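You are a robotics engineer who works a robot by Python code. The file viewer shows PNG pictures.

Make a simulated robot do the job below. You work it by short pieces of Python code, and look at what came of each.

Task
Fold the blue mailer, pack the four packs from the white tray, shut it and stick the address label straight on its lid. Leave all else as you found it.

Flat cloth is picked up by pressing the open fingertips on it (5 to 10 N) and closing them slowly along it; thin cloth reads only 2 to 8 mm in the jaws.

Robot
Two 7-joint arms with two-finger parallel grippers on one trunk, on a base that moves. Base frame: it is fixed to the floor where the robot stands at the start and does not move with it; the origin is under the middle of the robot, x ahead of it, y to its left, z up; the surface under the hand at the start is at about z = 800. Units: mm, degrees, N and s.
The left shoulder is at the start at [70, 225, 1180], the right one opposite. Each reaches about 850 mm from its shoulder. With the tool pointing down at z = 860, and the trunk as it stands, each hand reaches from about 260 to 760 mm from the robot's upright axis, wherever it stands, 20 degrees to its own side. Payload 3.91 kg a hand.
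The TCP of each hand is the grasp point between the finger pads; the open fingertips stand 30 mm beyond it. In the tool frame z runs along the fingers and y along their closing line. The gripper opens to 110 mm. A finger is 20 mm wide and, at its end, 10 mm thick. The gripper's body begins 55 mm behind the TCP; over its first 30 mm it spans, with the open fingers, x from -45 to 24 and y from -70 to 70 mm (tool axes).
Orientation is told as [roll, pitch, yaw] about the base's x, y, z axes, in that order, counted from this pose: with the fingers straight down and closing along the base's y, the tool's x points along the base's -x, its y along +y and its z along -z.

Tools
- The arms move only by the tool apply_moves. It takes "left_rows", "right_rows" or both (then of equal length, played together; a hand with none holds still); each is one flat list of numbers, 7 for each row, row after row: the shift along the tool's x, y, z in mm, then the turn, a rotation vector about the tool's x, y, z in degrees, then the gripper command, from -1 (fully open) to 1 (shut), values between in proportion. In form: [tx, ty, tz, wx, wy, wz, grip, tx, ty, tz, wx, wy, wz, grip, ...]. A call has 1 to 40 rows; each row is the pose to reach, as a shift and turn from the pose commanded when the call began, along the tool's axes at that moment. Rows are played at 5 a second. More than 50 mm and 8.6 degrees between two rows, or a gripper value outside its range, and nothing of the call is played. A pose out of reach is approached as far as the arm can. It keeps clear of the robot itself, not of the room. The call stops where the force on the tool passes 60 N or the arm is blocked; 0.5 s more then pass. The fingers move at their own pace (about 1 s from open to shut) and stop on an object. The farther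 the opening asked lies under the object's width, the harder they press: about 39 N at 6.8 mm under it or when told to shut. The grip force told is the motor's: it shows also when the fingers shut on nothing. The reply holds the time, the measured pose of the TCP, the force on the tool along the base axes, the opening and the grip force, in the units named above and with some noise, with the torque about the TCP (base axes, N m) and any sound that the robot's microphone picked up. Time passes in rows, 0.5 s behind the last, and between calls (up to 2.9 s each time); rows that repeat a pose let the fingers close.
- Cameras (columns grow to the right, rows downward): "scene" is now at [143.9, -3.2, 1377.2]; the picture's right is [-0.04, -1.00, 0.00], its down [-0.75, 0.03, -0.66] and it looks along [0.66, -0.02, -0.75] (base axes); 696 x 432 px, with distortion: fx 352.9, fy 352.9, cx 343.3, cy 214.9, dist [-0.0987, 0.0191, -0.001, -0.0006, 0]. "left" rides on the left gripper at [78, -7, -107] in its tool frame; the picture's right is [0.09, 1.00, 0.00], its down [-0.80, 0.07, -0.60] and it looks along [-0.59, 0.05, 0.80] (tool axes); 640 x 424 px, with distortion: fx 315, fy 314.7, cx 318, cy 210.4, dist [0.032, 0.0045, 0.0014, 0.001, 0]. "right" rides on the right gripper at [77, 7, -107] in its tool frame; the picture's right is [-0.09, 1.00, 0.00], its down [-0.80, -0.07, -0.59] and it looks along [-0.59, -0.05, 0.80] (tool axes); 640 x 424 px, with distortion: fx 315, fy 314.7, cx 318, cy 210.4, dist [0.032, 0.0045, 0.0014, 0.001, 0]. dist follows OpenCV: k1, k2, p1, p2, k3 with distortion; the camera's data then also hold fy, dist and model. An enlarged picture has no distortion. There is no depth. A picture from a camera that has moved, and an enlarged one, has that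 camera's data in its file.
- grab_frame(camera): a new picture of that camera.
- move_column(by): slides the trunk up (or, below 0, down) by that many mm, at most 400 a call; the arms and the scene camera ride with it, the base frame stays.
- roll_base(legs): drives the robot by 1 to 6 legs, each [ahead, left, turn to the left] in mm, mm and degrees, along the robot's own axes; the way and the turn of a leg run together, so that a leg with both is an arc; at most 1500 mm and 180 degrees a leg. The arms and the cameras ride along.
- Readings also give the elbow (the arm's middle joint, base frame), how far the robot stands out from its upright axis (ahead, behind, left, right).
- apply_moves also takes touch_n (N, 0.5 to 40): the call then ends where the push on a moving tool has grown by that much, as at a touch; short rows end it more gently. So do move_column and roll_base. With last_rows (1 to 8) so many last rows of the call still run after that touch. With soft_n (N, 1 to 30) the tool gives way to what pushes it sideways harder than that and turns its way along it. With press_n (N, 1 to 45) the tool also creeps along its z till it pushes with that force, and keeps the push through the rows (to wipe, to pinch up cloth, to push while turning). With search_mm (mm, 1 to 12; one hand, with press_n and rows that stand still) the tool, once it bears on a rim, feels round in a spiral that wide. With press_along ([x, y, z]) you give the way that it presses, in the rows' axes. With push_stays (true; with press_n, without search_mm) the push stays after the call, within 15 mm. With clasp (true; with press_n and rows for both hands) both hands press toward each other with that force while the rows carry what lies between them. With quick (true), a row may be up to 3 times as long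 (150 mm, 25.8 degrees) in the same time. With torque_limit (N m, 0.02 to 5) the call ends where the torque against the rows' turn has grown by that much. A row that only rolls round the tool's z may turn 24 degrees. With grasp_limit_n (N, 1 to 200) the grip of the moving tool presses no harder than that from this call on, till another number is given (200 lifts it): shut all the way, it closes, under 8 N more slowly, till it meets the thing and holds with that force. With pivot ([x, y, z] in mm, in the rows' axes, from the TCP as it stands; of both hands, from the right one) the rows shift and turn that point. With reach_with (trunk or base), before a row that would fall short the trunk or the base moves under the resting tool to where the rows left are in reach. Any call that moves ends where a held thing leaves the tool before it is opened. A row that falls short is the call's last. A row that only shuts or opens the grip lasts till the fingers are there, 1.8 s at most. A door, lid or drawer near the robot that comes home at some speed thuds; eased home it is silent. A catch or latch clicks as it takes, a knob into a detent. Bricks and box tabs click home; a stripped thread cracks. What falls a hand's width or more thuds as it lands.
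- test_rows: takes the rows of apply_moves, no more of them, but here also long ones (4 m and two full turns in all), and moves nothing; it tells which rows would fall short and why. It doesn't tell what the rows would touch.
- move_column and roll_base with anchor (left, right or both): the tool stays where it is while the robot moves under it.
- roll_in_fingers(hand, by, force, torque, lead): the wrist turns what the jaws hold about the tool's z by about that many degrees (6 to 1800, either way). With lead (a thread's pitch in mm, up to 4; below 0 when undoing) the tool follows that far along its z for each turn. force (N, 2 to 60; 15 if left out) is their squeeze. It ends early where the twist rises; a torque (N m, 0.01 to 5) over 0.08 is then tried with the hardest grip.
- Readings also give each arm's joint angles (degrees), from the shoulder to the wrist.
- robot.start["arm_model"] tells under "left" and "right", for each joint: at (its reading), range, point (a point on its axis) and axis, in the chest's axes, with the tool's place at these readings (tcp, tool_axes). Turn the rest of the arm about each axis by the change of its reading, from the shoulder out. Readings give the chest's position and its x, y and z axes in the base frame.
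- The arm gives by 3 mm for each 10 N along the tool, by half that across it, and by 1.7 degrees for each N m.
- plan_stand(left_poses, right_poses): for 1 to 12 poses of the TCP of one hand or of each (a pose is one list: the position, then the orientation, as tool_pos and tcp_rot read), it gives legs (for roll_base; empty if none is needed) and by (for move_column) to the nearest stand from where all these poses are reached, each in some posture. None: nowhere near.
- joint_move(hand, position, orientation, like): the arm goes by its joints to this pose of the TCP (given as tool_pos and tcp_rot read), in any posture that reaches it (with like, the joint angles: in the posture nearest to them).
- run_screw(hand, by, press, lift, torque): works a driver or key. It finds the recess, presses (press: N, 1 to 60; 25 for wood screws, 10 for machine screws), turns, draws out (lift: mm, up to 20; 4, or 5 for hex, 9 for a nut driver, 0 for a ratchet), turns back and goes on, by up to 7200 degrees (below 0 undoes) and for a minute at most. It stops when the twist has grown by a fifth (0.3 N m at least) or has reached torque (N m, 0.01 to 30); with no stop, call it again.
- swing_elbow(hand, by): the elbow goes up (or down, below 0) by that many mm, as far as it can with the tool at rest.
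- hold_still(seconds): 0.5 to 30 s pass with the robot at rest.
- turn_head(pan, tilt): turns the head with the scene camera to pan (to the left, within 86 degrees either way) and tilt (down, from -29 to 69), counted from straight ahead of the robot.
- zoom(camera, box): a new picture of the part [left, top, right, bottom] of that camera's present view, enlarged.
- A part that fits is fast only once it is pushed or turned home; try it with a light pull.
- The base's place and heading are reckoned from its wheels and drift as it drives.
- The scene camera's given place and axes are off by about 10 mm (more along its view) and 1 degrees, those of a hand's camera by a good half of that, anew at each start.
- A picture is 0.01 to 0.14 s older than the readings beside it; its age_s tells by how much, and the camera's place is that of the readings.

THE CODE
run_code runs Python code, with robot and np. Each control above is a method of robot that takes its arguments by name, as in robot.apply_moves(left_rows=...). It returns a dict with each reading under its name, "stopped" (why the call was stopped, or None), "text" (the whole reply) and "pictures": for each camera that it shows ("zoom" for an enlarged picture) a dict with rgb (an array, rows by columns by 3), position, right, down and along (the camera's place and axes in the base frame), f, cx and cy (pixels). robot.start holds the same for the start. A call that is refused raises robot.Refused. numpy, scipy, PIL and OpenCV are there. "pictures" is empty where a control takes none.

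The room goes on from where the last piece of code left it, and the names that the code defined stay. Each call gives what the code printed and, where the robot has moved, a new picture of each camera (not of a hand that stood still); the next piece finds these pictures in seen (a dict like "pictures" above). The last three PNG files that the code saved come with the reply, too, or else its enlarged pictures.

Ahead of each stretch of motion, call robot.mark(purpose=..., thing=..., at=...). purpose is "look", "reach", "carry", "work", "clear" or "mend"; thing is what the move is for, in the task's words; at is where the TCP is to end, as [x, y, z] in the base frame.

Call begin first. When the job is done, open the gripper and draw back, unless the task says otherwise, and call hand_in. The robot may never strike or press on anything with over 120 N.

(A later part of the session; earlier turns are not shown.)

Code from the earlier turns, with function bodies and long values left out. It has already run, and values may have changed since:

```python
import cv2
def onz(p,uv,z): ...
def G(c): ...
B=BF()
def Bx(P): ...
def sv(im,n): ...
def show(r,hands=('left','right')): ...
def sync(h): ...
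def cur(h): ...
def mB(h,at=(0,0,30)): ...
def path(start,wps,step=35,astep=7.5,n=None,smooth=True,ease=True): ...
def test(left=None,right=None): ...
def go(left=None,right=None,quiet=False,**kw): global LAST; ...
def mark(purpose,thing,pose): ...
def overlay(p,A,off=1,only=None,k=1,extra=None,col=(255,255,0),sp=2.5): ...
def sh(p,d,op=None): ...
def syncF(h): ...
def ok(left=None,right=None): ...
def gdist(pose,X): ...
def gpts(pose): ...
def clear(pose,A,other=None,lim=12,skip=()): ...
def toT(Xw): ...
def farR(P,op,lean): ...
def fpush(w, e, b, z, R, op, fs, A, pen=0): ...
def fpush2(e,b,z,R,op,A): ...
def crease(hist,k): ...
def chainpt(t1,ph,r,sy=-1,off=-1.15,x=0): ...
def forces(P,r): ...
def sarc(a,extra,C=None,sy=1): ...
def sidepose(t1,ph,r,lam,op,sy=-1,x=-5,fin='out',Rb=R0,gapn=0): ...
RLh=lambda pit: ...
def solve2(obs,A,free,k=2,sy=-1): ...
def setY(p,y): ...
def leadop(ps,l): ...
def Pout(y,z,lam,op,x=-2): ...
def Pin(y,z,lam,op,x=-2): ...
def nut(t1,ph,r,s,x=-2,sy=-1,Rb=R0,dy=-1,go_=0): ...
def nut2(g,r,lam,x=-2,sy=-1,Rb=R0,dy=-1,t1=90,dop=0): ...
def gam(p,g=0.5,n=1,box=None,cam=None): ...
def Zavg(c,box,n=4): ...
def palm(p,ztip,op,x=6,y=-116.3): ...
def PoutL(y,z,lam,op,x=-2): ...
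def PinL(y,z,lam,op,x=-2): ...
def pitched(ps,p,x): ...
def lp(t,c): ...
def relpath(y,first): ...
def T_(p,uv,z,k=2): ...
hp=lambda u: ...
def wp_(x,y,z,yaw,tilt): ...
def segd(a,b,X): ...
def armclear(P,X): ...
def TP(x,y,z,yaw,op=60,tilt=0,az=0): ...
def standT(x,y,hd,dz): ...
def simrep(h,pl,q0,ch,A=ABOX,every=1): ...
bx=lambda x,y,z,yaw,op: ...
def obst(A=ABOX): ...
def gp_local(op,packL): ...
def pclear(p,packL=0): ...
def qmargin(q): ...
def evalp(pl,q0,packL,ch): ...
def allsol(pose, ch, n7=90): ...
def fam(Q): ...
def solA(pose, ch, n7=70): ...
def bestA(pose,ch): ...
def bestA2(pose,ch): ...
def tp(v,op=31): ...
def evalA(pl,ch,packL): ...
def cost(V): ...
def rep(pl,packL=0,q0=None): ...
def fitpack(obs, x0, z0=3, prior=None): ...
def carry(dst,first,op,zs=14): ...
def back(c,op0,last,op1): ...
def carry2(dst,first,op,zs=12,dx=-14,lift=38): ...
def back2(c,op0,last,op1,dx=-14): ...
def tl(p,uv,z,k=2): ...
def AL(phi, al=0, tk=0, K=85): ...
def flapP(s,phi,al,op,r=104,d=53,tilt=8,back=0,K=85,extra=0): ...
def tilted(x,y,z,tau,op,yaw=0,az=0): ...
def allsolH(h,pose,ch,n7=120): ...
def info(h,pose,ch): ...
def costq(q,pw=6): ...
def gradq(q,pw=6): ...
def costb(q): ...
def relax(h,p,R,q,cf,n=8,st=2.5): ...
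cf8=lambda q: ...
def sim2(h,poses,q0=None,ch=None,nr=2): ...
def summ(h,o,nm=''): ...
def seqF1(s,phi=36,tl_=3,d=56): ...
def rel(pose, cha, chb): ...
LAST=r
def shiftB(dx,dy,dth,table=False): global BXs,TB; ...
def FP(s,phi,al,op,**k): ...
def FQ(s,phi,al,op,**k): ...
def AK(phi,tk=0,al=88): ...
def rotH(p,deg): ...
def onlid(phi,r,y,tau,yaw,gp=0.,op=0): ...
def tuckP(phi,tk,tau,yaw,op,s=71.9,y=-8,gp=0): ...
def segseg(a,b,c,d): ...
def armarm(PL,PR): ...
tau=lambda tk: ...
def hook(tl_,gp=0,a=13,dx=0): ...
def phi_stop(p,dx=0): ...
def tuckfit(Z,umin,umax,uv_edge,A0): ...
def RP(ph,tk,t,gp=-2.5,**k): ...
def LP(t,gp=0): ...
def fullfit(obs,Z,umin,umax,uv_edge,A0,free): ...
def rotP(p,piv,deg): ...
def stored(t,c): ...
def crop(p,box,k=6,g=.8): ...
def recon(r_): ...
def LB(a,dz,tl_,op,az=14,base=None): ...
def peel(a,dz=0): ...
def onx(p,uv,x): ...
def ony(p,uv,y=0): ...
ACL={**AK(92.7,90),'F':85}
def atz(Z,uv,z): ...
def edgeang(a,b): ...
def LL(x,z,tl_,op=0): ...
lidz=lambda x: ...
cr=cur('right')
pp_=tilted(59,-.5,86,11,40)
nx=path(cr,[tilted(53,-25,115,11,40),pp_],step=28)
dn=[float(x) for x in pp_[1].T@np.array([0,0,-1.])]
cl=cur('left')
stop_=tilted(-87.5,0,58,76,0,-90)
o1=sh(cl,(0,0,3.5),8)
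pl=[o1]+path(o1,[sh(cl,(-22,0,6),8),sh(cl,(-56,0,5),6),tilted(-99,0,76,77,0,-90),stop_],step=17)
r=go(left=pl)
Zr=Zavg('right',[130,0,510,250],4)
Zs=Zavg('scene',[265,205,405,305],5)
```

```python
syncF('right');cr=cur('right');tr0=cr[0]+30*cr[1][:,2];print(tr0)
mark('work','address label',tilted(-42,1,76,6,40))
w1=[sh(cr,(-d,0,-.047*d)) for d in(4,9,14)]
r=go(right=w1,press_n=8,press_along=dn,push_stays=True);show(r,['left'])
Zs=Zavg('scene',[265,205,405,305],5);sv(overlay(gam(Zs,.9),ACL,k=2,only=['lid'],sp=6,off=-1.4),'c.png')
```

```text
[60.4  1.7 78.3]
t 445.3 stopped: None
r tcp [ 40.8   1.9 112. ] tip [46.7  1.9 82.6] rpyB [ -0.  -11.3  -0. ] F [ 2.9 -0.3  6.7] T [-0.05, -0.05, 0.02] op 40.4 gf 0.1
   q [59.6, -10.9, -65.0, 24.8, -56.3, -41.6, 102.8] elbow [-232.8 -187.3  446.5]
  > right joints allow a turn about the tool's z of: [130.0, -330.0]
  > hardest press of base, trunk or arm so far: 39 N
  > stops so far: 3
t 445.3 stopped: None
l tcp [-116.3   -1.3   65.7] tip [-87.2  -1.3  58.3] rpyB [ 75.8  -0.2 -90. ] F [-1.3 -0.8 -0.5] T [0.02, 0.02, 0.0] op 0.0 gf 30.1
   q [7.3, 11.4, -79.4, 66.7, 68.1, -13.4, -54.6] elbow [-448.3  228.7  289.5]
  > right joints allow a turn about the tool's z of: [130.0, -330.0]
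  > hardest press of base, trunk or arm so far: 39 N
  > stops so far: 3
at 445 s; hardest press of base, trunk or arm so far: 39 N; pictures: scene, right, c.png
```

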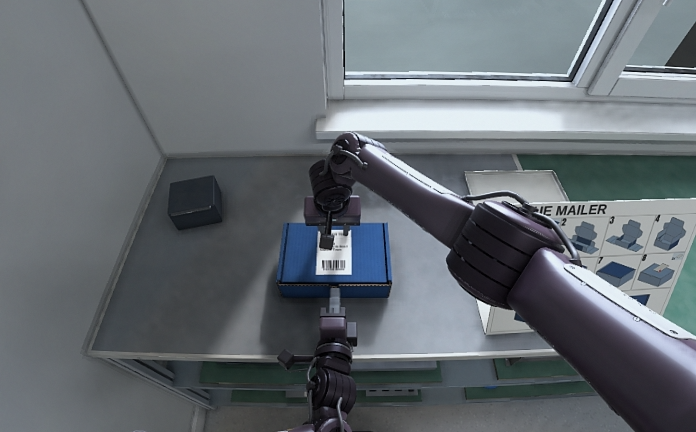

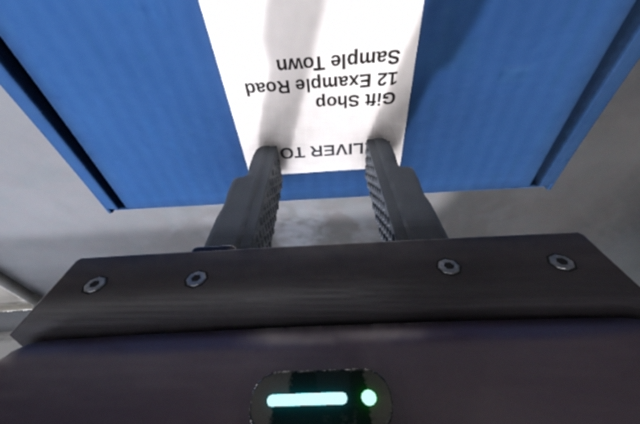

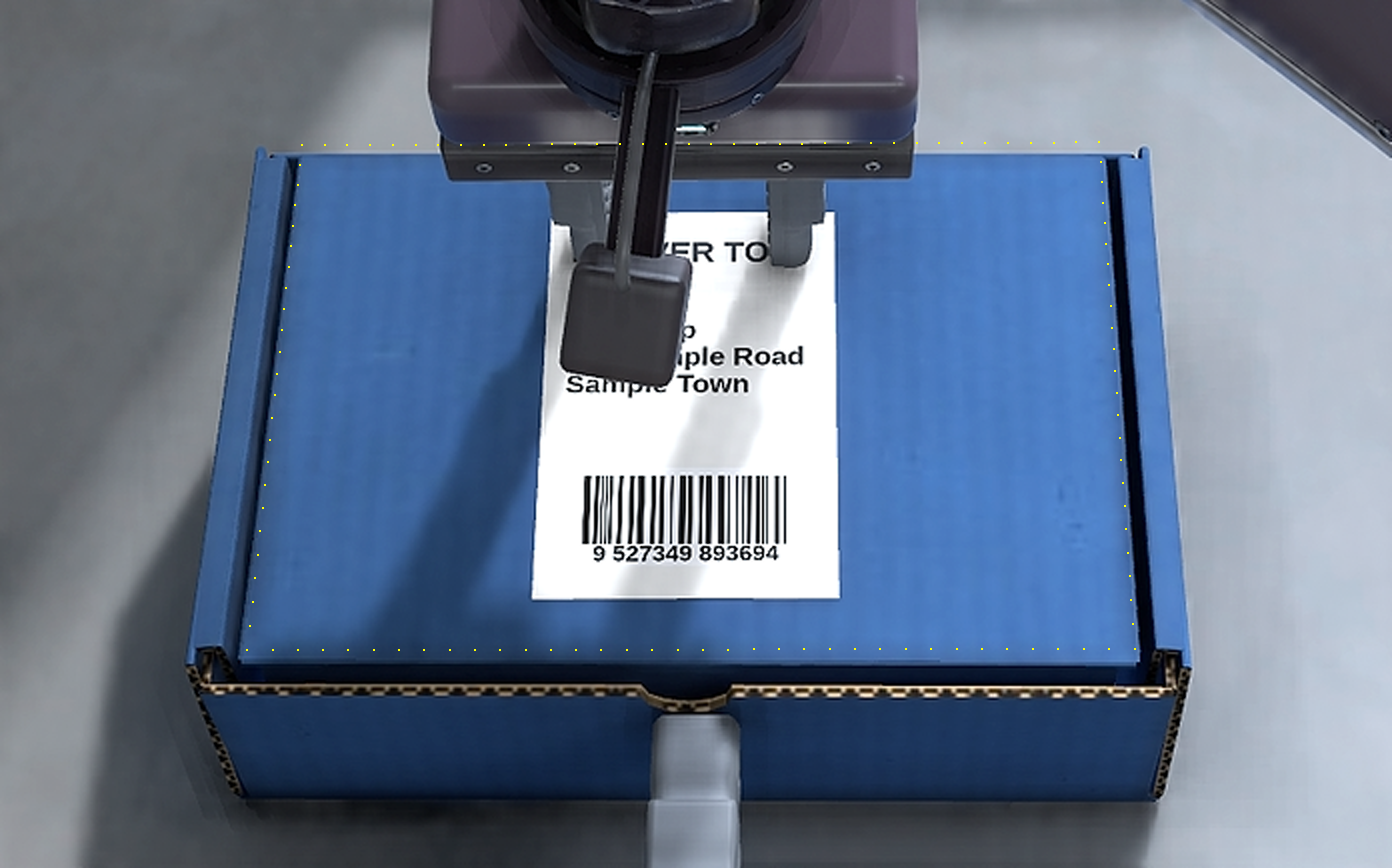

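```python
import inspect
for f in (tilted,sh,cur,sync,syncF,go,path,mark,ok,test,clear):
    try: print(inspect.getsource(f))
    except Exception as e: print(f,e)
print(cur('right'),cur('left'),dn)
p=Zavg('scene',[265,205,405,305],5)
print(type(p))
```

```text
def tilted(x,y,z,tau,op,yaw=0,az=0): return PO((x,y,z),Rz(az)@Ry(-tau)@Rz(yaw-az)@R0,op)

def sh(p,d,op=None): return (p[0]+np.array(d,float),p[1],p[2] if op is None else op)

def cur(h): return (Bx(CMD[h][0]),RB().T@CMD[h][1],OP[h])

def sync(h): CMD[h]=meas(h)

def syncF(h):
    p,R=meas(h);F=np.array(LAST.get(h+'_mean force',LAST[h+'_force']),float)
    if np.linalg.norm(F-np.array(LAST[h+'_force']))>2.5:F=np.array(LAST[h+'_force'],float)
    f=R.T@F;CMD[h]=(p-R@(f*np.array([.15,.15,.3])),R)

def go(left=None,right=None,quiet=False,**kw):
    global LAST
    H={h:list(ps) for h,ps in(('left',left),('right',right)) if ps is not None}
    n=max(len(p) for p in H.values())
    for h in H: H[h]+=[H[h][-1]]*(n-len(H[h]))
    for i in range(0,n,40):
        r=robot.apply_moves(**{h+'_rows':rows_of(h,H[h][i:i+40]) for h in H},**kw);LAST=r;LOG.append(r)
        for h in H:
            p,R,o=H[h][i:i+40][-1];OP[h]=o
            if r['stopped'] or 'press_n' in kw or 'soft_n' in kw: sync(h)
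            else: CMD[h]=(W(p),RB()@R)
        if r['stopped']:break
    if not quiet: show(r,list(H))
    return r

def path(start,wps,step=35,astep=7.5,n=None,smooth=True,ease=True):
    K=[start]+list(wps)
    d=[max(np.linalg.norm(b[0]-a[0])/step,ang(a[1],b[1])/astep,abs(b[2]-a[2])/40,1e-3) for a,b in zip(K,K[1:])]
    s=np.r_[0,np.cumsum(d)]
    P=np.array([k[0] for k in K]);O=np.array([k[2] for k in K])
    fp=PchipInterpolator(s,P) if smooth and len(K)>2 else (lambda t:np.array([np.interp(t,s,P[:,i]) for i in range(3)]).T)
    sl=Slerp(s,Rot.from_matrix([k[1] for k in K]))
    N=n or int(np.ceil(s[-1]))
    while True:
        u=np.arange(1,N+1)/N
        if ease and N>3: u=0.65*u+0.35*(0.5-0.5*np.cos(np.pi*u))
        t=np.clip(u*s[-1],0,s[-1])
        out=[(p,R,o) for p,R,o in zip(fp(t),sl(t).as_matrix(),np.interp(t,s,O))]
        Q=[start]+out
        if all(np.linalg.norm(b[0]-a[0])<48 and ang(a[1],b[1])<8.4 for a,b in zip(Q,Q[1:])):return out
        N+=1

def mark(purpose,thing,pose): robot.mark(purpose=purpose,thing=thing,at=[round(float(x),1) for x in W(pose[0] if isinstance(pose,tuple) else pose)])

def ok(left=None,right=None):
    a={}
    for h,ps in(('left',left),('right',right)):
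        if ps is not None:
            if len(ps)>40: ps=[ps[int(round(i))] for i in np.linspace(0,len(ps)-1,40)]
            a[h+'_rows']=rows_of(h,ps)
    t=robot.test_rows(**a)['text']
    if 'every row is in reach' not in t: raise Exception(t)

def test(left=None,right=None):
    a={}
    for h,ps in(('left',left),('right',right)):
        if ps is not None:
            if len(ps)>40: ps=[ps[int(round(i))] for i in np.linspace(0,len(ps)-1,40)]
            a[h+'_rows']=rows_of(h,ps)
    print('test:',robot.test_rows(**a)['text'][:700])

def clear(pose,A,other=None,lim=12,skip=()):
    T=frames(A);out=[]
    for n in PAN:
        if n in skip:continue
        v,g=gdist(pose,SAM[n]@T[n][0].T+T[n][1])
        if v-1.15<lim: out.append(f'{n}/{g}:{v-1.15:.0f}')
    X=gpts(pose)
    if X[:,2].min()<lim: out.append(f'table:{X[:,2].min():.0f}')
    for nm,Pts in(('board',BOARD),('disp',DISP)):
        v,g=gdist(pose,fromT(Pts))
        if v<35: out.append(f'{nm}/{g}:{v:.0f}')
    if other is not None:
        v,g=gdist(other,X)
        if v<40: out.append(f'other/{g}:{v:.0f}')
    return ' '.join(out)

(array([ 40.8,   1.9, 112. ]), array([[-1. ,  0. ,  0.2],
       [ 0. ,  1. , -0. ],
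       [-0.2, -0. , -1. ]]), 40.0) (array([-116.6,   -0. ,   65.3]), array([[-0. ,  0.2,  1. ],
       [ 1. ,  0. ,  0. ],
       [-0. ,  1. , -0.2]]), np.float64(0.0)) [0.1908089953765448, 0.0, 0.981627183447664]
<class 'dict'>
at 445 s; hardest press of base, trunk or arm so far: 39 N; pictures: 955_zoom.png, 956_zoom.png, 957_zoom.png
```

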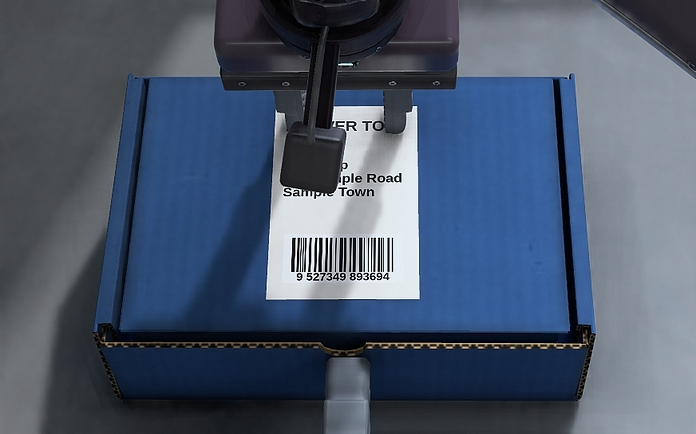

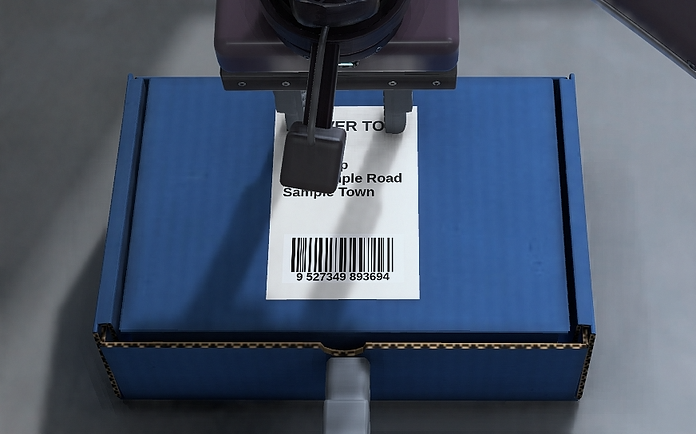

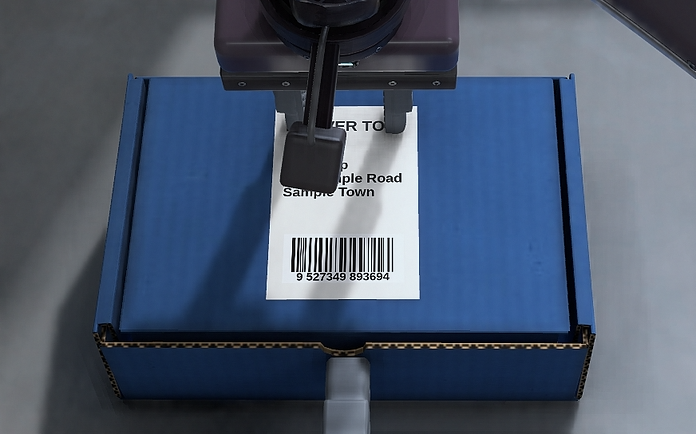

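```python
print(LAST['text'])
syncF('right');cr=cur('right')
tip=cr[0]+30*cr[1][:,2];print(tip)
xs=np.linspace(tip[0],-44,14)[1:]
WP=[]
for x in xs:
    u=(tip[0]-x)/(tip[0]+44)
    tau=11-1*u
    WP.append(tilted(x,tip[1]-2*u,tip[2]-.047*(tip[0]-x)-.15*u,tau,40))
for w in WP[::3]+[WP[-1]]: print(np.round(w[0],1),clear(w,ACL,other=cur('left')))
test(right=WP)
```

```text
time: 445.3
left_tool_pos: [467.3, -117.7, 866.4]
left_tcp_rot: [75.8, -0.2, -105.8]
left_force: [-1.5, -0.4, -0.5]
left_wrist_torque: [0.02, 0.01, 0.0]
left_opening: 0.0
left_grip_force: 30.1
left_joint angles: [7.3, 11.4, -79.4, 66.7, 68.1, -13.4, -54.6]
left_elbow: [210.4, 193.9, 1090.2]
right_tool_pos: [619.4, -157.4, 912.7]
right_tcp_rot: [0.0, -11.3, -15.8]
right_force: [2.7, -1.1, 6.7]
right_still pressing with: 8
right_wrist_torque: [-0.06, -0.03, 0.02]
right_opening: 40.4
right_grip_force: 0.1
right_joint angles: [59.6, -10.9, -65.0, 24.8, -56.3, -41.6, 102.8]
right_elbow: [304.6, -265.0, 1247.2]
right joints allow a turn about the tool's z of: [130.0, -330.0]
trunk travel left (down, up): [-879.0, 61.0]
robot x, y, heading: [32.4, -31.8, -15.8]
stands out: [632.0, 265.0, 339.0, 289.0]
chest position: [36.4, -31.3, 1383.1]
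chest axes: [[0.9617, -0.2742, -0.0032], [0.2742, 0.9617, -0.0004], [0.0032, -0.0005, 1.0]]
head pan, tilt: [0.0, 52.1]
hardest press of base, trunk or arm so far: 39 N
stops so far: 3
[46.5  1.9 80.7]
[ 33.8   1.8 109.8] lid/f+:1
[ 13.1   1.3 108.8] lid/f+:1
[ -7.7   0.8 107.8] lid/f+:1
[-28.5   0.4 106.8] lid/f+:1
[-49.2  -0.1 105.8] lid/f+:1 other/f+:33
[-49.2  -0.1 105.8] lid/f+:1 other/f+:33
test: every row is in reach
at 445 s; hardest press of base, trunk or arm so far: 39 N; pictures: scene
```

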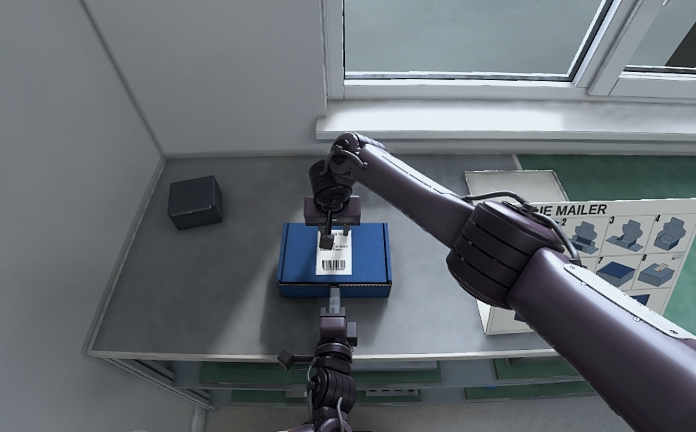

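```python
mark('work','address label',WP[-1])
r=go(right=WP,press_n=8,press_along=dn,push_stays=True)
show(r,['left'])
p=Zavg('scene',[265,205,405,305],3)
```

```text
t 448.4 stopped: None
r tcp [-51.2  -0.4 108.8] tip [-45.9  -0.4  79.3] rpyB [  0.  -10.2  -0. ] F [ 3.2 -0.9  7.8] T [0.0, -0.01, -0.01] op 40.4 gf 0.1
   q [48.1, 2.1, -64.6, 58.5, -69.4, -52.9, 123.4] elbow [-261.9 -255.   388.7]
  > right joints allow a turn about the tool's z of: [130.0, -350.0]
  > hardest press of base, trunk or arm so far: 39 N
  > stops so far: 3
t 448.4 stopped: None
l tcp [-118.7   -0.8   66.1] tip [-89.7  -0.9  58.7] rpyB [ 75.8  -0.1 -90. ] F [-3.2 -0.4 -0.3] T [-0.01, -0.0, -0.03] op 0.0 gf 30.5
   q [7.3, 11.4, -79.4, 66.7, 68.1, -13.4, -54.6] elbow [-448.3  228.7  289.5]
  > right joints allow a turn about the tool's z of: [130.0, -350.0]
  > hardest press of base, trunk or arm so far: 39 N
  > stops so far: 3
at 448 s; hardest press of base, trunk or arm so far: 39 N; pictures: scene, right, 961_zoom.png, 962_zoom.png, 963_zoom.png
```

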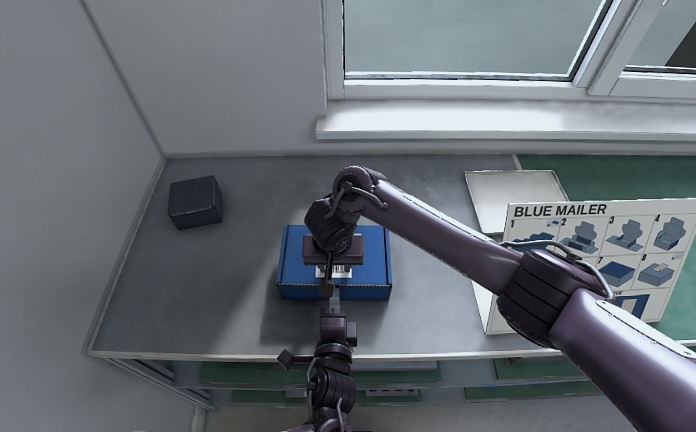

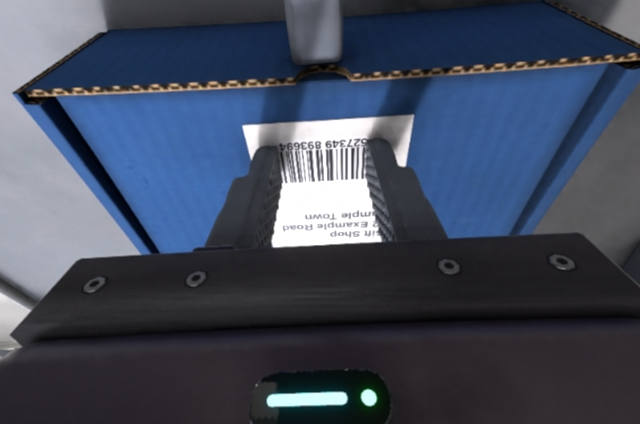

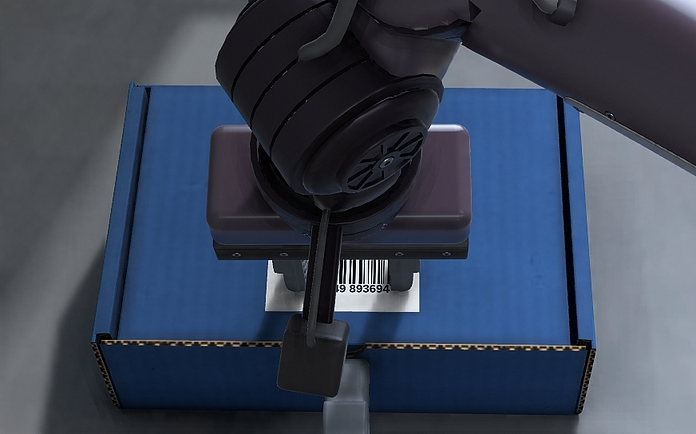

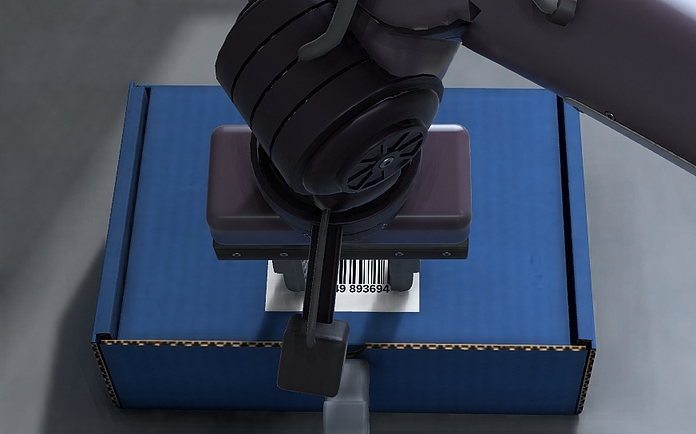

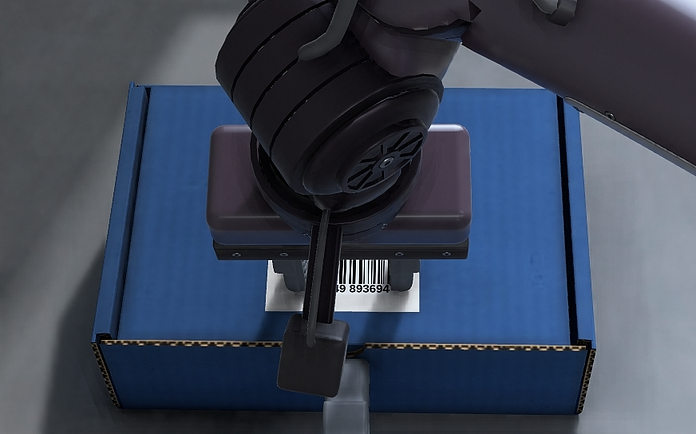

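```python
pl=G('left')
print(type(pl))
im=pl['rgb'] if isinstance(pl,dict) else pl
sv(im,'l.png')
p=Zavg('scene',[470,190,696,340],3)
sv(p['rgb'],'board.png')
```

```text
<class 'dict'>
at 448 s; hardest press of base, trunk or arm so far: 39 N; pictures: l.png, board.png
```

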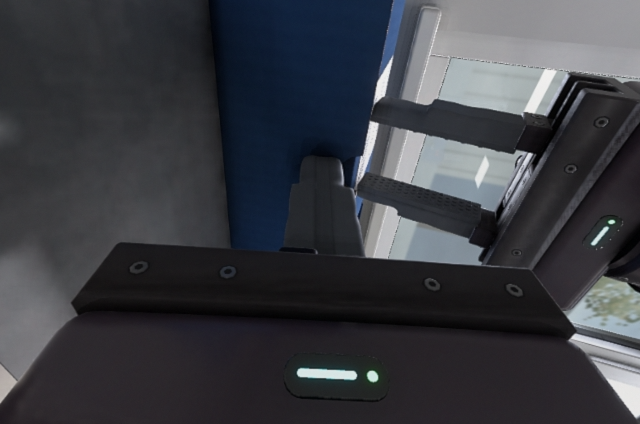

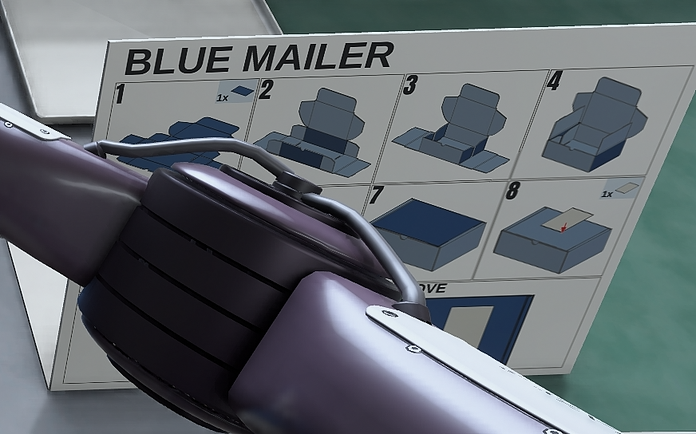

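```python
p=Zavg('left',[300,20,460,230],4)
sv(p['rgb'],'l.png')
p=Zavg('right',[210,60,450,250],4)
sv(p['rgb'],'r.png')
```

```text
at 448 s; hardest press of base, trunk or arm so far: 39 N; pictures: l.png, r.png
```

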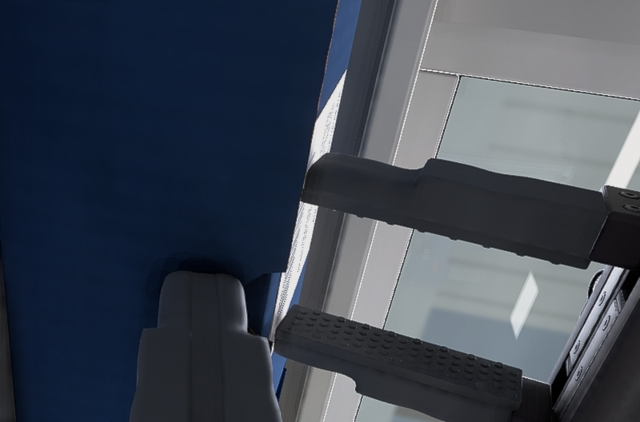

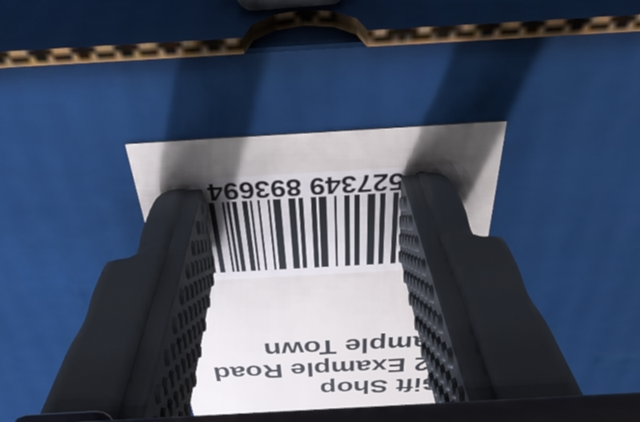

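```python
syncF('right');cr=cur('right');cl=cur('left')
print(cr[0],cl[0])
r1=sh(cr,(-9,0,-.4))
RW=[sh(r1,(-1,0,28)),tilted(-45,-45,150,11,70,1),tilted(-30,-165,205,14,110,4)]
LW=[sh(cl,(-16,0,3)),tilted(-128,35,105,74,10,-90),tilted(-150,125,185,68,110,-90)]
PR=path(r1,RW,step=30,n=13);PL=path(cl,LW,step=30,n=13)
print(len(PR),len(PL))
for a,b in zip(PL,PR): print(np.round(a[0]),round(a[2]),clear(a,ACL),'|',np.round(b[0]),round(b[2]),clear(b,ACL,other=a))
test(PL,PR)
```

```text
[-51.5  -0.2 106.6] [-116.6   -0.    65.3]
13 13
[-129.   -0.   67.] 0  | [-61.  -0. 119.] 40 other/f+:37
[-137.    1.   71.] 1  | [-62.  -0. 133.] 40 
[-144.    8.   81.] 4  | [-60.  -5. 147.] 47 
[-151.   19.   95.] 6  | [-57. -18. 161.] 56 
[-156.   32.  110.] 9  | [-53. -36. 173.] 65 
[-160.   44.  123.] 21  | [-49. -53. 185.] 73 
[-165.   56.  136.] 36  | [-47. -69. 195.] 79 
[-169.   69.  148.] 51  | [-44. -87. 205.] 85 
[-172.   81.  160.] 65  | [ -42. -104.  214.] 91 
[-175.   94.  171.] 78  | [ -41. -121.  221.] 97 
[-176.  105.  181.] 90  | [ -39. -138.  227.] 102 
[-177.  116.  189.] 101  | [ -38. -152.  231.] 106 
[-178.  125.  196.] 110  | [ -37. -165.  234.] 110 
test: every row is in reach
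at 448 s; hardest press of base, trunk or arm so far: 39 N; pictures: scene
```

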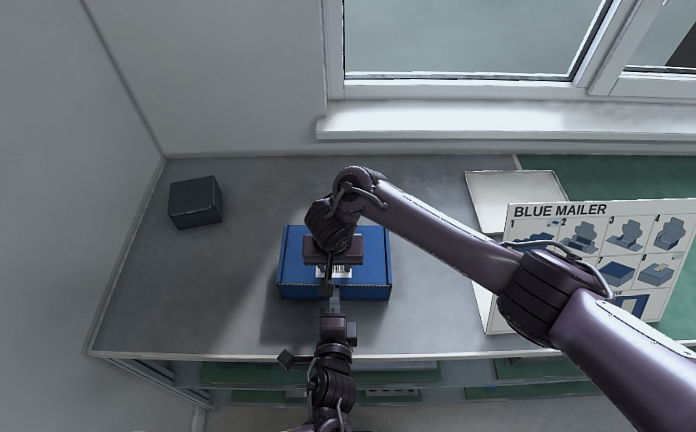

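```python
oL=sim2('left',PL);oR=sim2('right',PR)
summ('left',oL);summ('right',oR)
print([round(armarm(a[3],b[3])) for a,b in zip(oL,oR)])
print(np.round(oL[-1][3]));print(np.round(oR[-1][3]))
```

```text
l  err 0.2 mg 16 qend [-24, 38, -49, 121, 54, -19, -77] elb y 228.0 363.0 z 285.0 board 296
    r  err 0.0 mg 4 qend [90, 33, -107, 95, -66, -14, 147] elb y -407.0 -251.0 z 377.0 board 149
[127, 139, 147, 155, 165, 176, 189, 204, 221, 238, 255, 271, 285]
[[-490.  119.  583.]
 [-489.  189.  583.]
 [-518.  245.  518.]
 [-575.  363.  352.]
 [-429.  130.  273.]
 [-354.  125.  267.]
 [-303.  125.  247.]]
[[-490. -191.  583.]
 [-490. -261.  583.]
 [-415. -309.  583.]
 [-228. -407.  576.]
 [ -85. -174.  493.]
 [ -83. -165.  418.]
 [ -70. -165.  365.]]
at 448 s; hardest press of base, trunk or arm so far: 39 N; pictures: none, as the robot has not moved
```

```python
for e in [tilted(-30,-150,170,20,110,4),tilted(-30,-150,170,25,110,-10),tilted(-40,-150,175,30,110,0),tilted(-10,-150,175,25,110,0),tilted(-40,-150,175,30,110,10,10),tilted(-60,-160,175,35,110,6,10)]:
    P=path(r1,[sh(r1,(-1,0,28)),tilted(-48,-40,138,16,65,1),e],step=30,n=12)
    o=sim2('right',P);summ('right',o);print(clear(P[-1],ACL))
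```

```text
r  err 0.2 mg 1 qend [16, 2, -9, 94, -72, -88, 77] elb y -277.0 -251.0 z 300.0 board 131

    r  err 0.1 mg 1 qend [17, 14, -21, 98, -66, -79, 98] elb y -326.0 -251.0 z 308.0 board 144

    r  err 0.0 mg 1 qend [19, 26, -33, 104, -60, -73, 97] elb y -381.0 -251.0 z 326.0 board 164

    r  err 0.1 mg 1 qend [21, 14, -22, 94, -67, -78, 90] elb y -325.0 -251.0 z 316.0 board 137

    r  err 0.0 mg 1 qend [18, 27, -30, 105, -59, -66, 86] elb y -389.0 -251.0 z 329.0 board 153

    r  err 0.0 mg 2 qend [14, 39, -38, 114, -42, -62, 85] elb y -438.0 -251.0 z 333.0 board 159
at 448 s; hardest press of base, trunk or arm so far: 39 N; pictures: none, as the robot has not moved
```

```python
RE=tilted(-35,-155,185,22,110,2)
PRt=path(r1,[sh(r1,(-1,0,28)),tilted(-48,-40,140,14,65,1),RE],step=30,n=13)
ok(PL,PRt)
dn2=(cr[1].T@np.array([0,0,-1.])).tolist()
mark('work','address label',r1)
r=go(right=[sh(cr,(-4.5,0,-.2)),r1],press_n=9,press_along=dn2,push_stays=True)
if not r['stopped']:
    sync('right');c=cur('right');cl=cur('left')
    PR=path(c,[sh(c,(-1,0,28)),tilted(-48,-40,140,14,65,1),RE],step=30,n=13)
    PL=path(cl,LW,step=30,n=13)
    mark('clear','blue mailer',RE)
    r=go(PL,PR)
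p=Zavg('scene',[265,205,405,305],5)
sv(p['rgb'],'z.png')
```

```text
t 449.3 stopped: None
r tcp [-60.8  -1.4 108.9] tip [-55.7  -1.4  79.3] rpyB [-0.  -9.8 -0. ] F [ 2.7 -0.2  8.2] T [0.05, -0.06, 0.02] op 40.4 gf 0.1
   q [47.1, 2.6, -64.3, 60.4, -70.8, -53.7, 125.0] elbow [-261.7 -255.4  384.9]
  > right joints allow a turn about the tool's z of: [140.0, -350.0]
  > hardest press of base, trunk or arm so far: 39 N
  > stops so far: 3
t 453.0 stopped: None
l tcp [-177.6  124.7  197. ] tip [-149.8  124.7  185.8] rpyB [ 68.   -0.1 -89.9] F [ 0.5 -0.4 -0.5] T [-0.02, 0.0, -0.01] op 109.9 gf 0.1
   q [-1.3, 47.5, -76.4, 119.9, 71.1, -26.2, -69.6] elbow [-489.   395.   366.1]
r tcp [ -44.2 -152.1  208.8] tip [ -33.2 -152.1  180.9] rpyB [ -0.7 -21.6   2. ] F [ 0.  -0.1 -0.3] T [-0.01, 0.01, 0.01] op 109.9 gf 0.0
   q [61.9, 35.7, -77.3, 98.0, -74.1, -41.0, 139.7] elbow [-261.6 -418.9  468. ]
  > left joints allow a turn about the tool's z of: [100.0, -270.0]
  > right joints allow a turn about the tool's z of: [40.0, -340.0]
  > hardest press of base, trunk or arm so far: 39 N
  > stops so far: 3
at 453 s; hardest press of base, trunk or arm so far: 39 N; pictures: scene, right, left, z.png
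```

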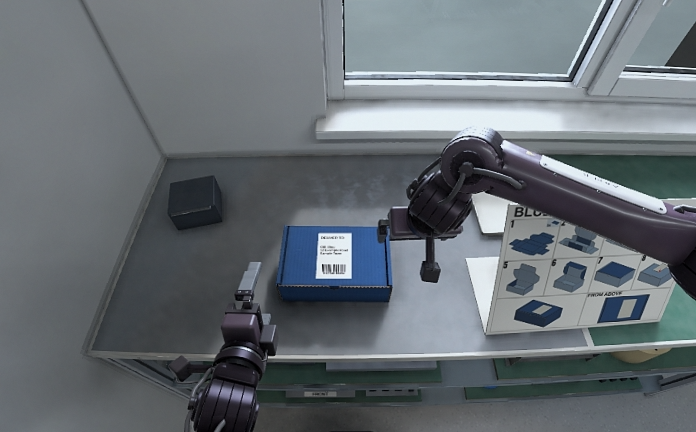

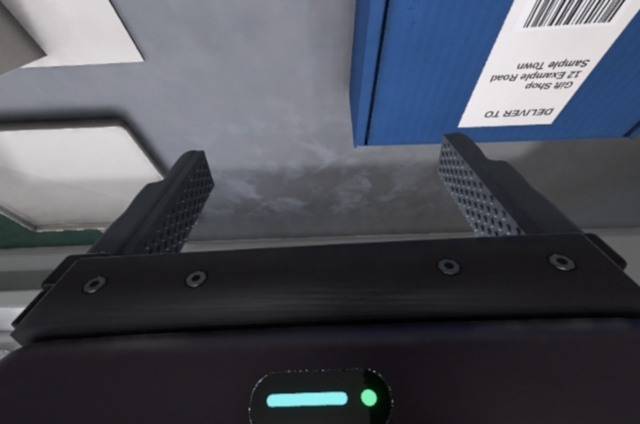

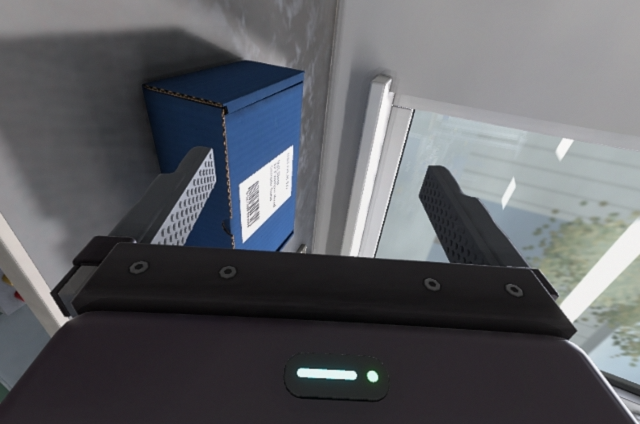

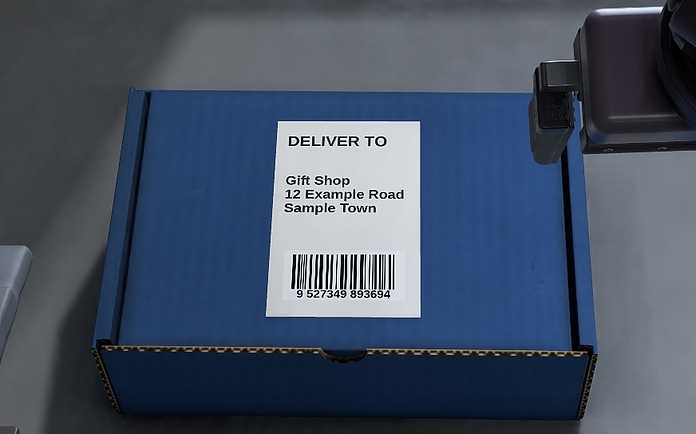

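```python
Zs=Zavg('scene',[265,205,405,305],6)
sv(Zs['rgb'],'z.png')
pl=Zavg('left',[125,45,330,260],4);sv(pl['rgb'],'l.png')
pb=Zavg('scene',[480,250,680,345],4);sv(pb['rgb'],'board.png')
```

```text
at 453 s; hardest press of base, trunk or arm so far: 39 N; pictures: z.png, l.png, board.png
```

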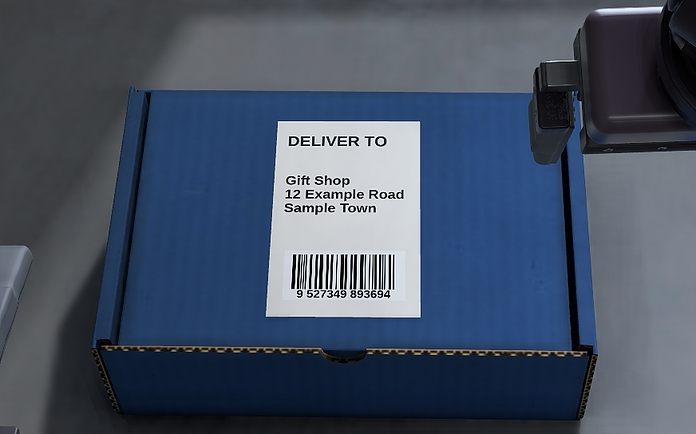

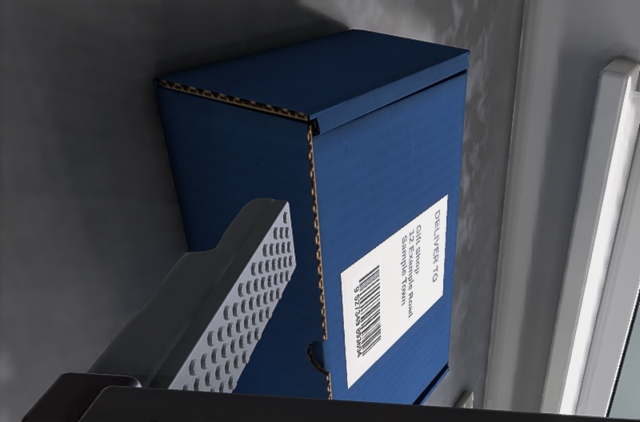

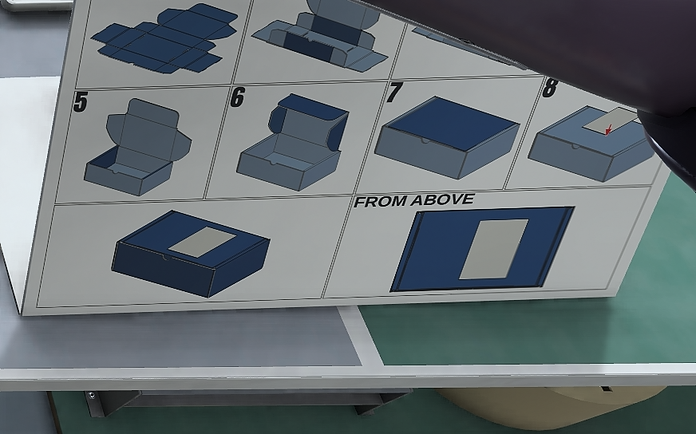

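```python
def P_(u,v,z): return Bx(onz(Zs,np.array([u,v],float),B.c[2]+z)[0])
zf,zn=78.5,75.5
lab=[P_(277.5,121,zf),P_(420,121.5,zf),P_(421,317.5,zn),P_(266,316.5,zn)]
lid=[P_(151,90.5,79.8),P_(530,93,79.8),P_(119,345,74),P_(571,349,74)]
print(np.round(lab,1));print(np.round(lid,1))
print('label far/near edge',edgeang(lab[0],lab[1]),edgeang(lab[3],lab[2]),'lid back/front',edgeang(lid[0],lid[1]),edgeang(lid[2],lid[3]))
d=(lab[0]+lab[1]-lab[2]-lab[3]);print('label long axis',np.degrees(np.arctan2(d[1],d[0])))
print('label centre',np.mean(lab,0),'lid y mid',(lid[2][1]+lid[3][1])/2,'lid x mid',(lid[0][0]+lid[1][0]+lid[2][0]+lid[3][0])/4)
```

```text
[[ 44.1  37.8  78.5]
 [ 43.5 -38.5  78.5]
 [-70.7 -37.8  75.5]
 [-70.   38.4  75.5]]
[[  63.5  107.5   79.8]
 [  60.9  -98.2   79.8]
 [ -84.4  109.6   74. ]
 [ -87.  -110.4   74. ]]
label far/near edge -0.48666851704258784 -0.5363577493401869 lid back/front -0.7257864857205951 -0.6645698901835599
label long axis -0.32811907643265786
label centre [-13.3  -0.   77. ] lid y mid -0.4135958021160988 lid x mid -11.71918473962701
at 453 s; hardest press of base, trunk or arm so far: 39 N; pictures: none, as the robot has not moved
```

Request:
hand_in()

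```text
Handed in.
```

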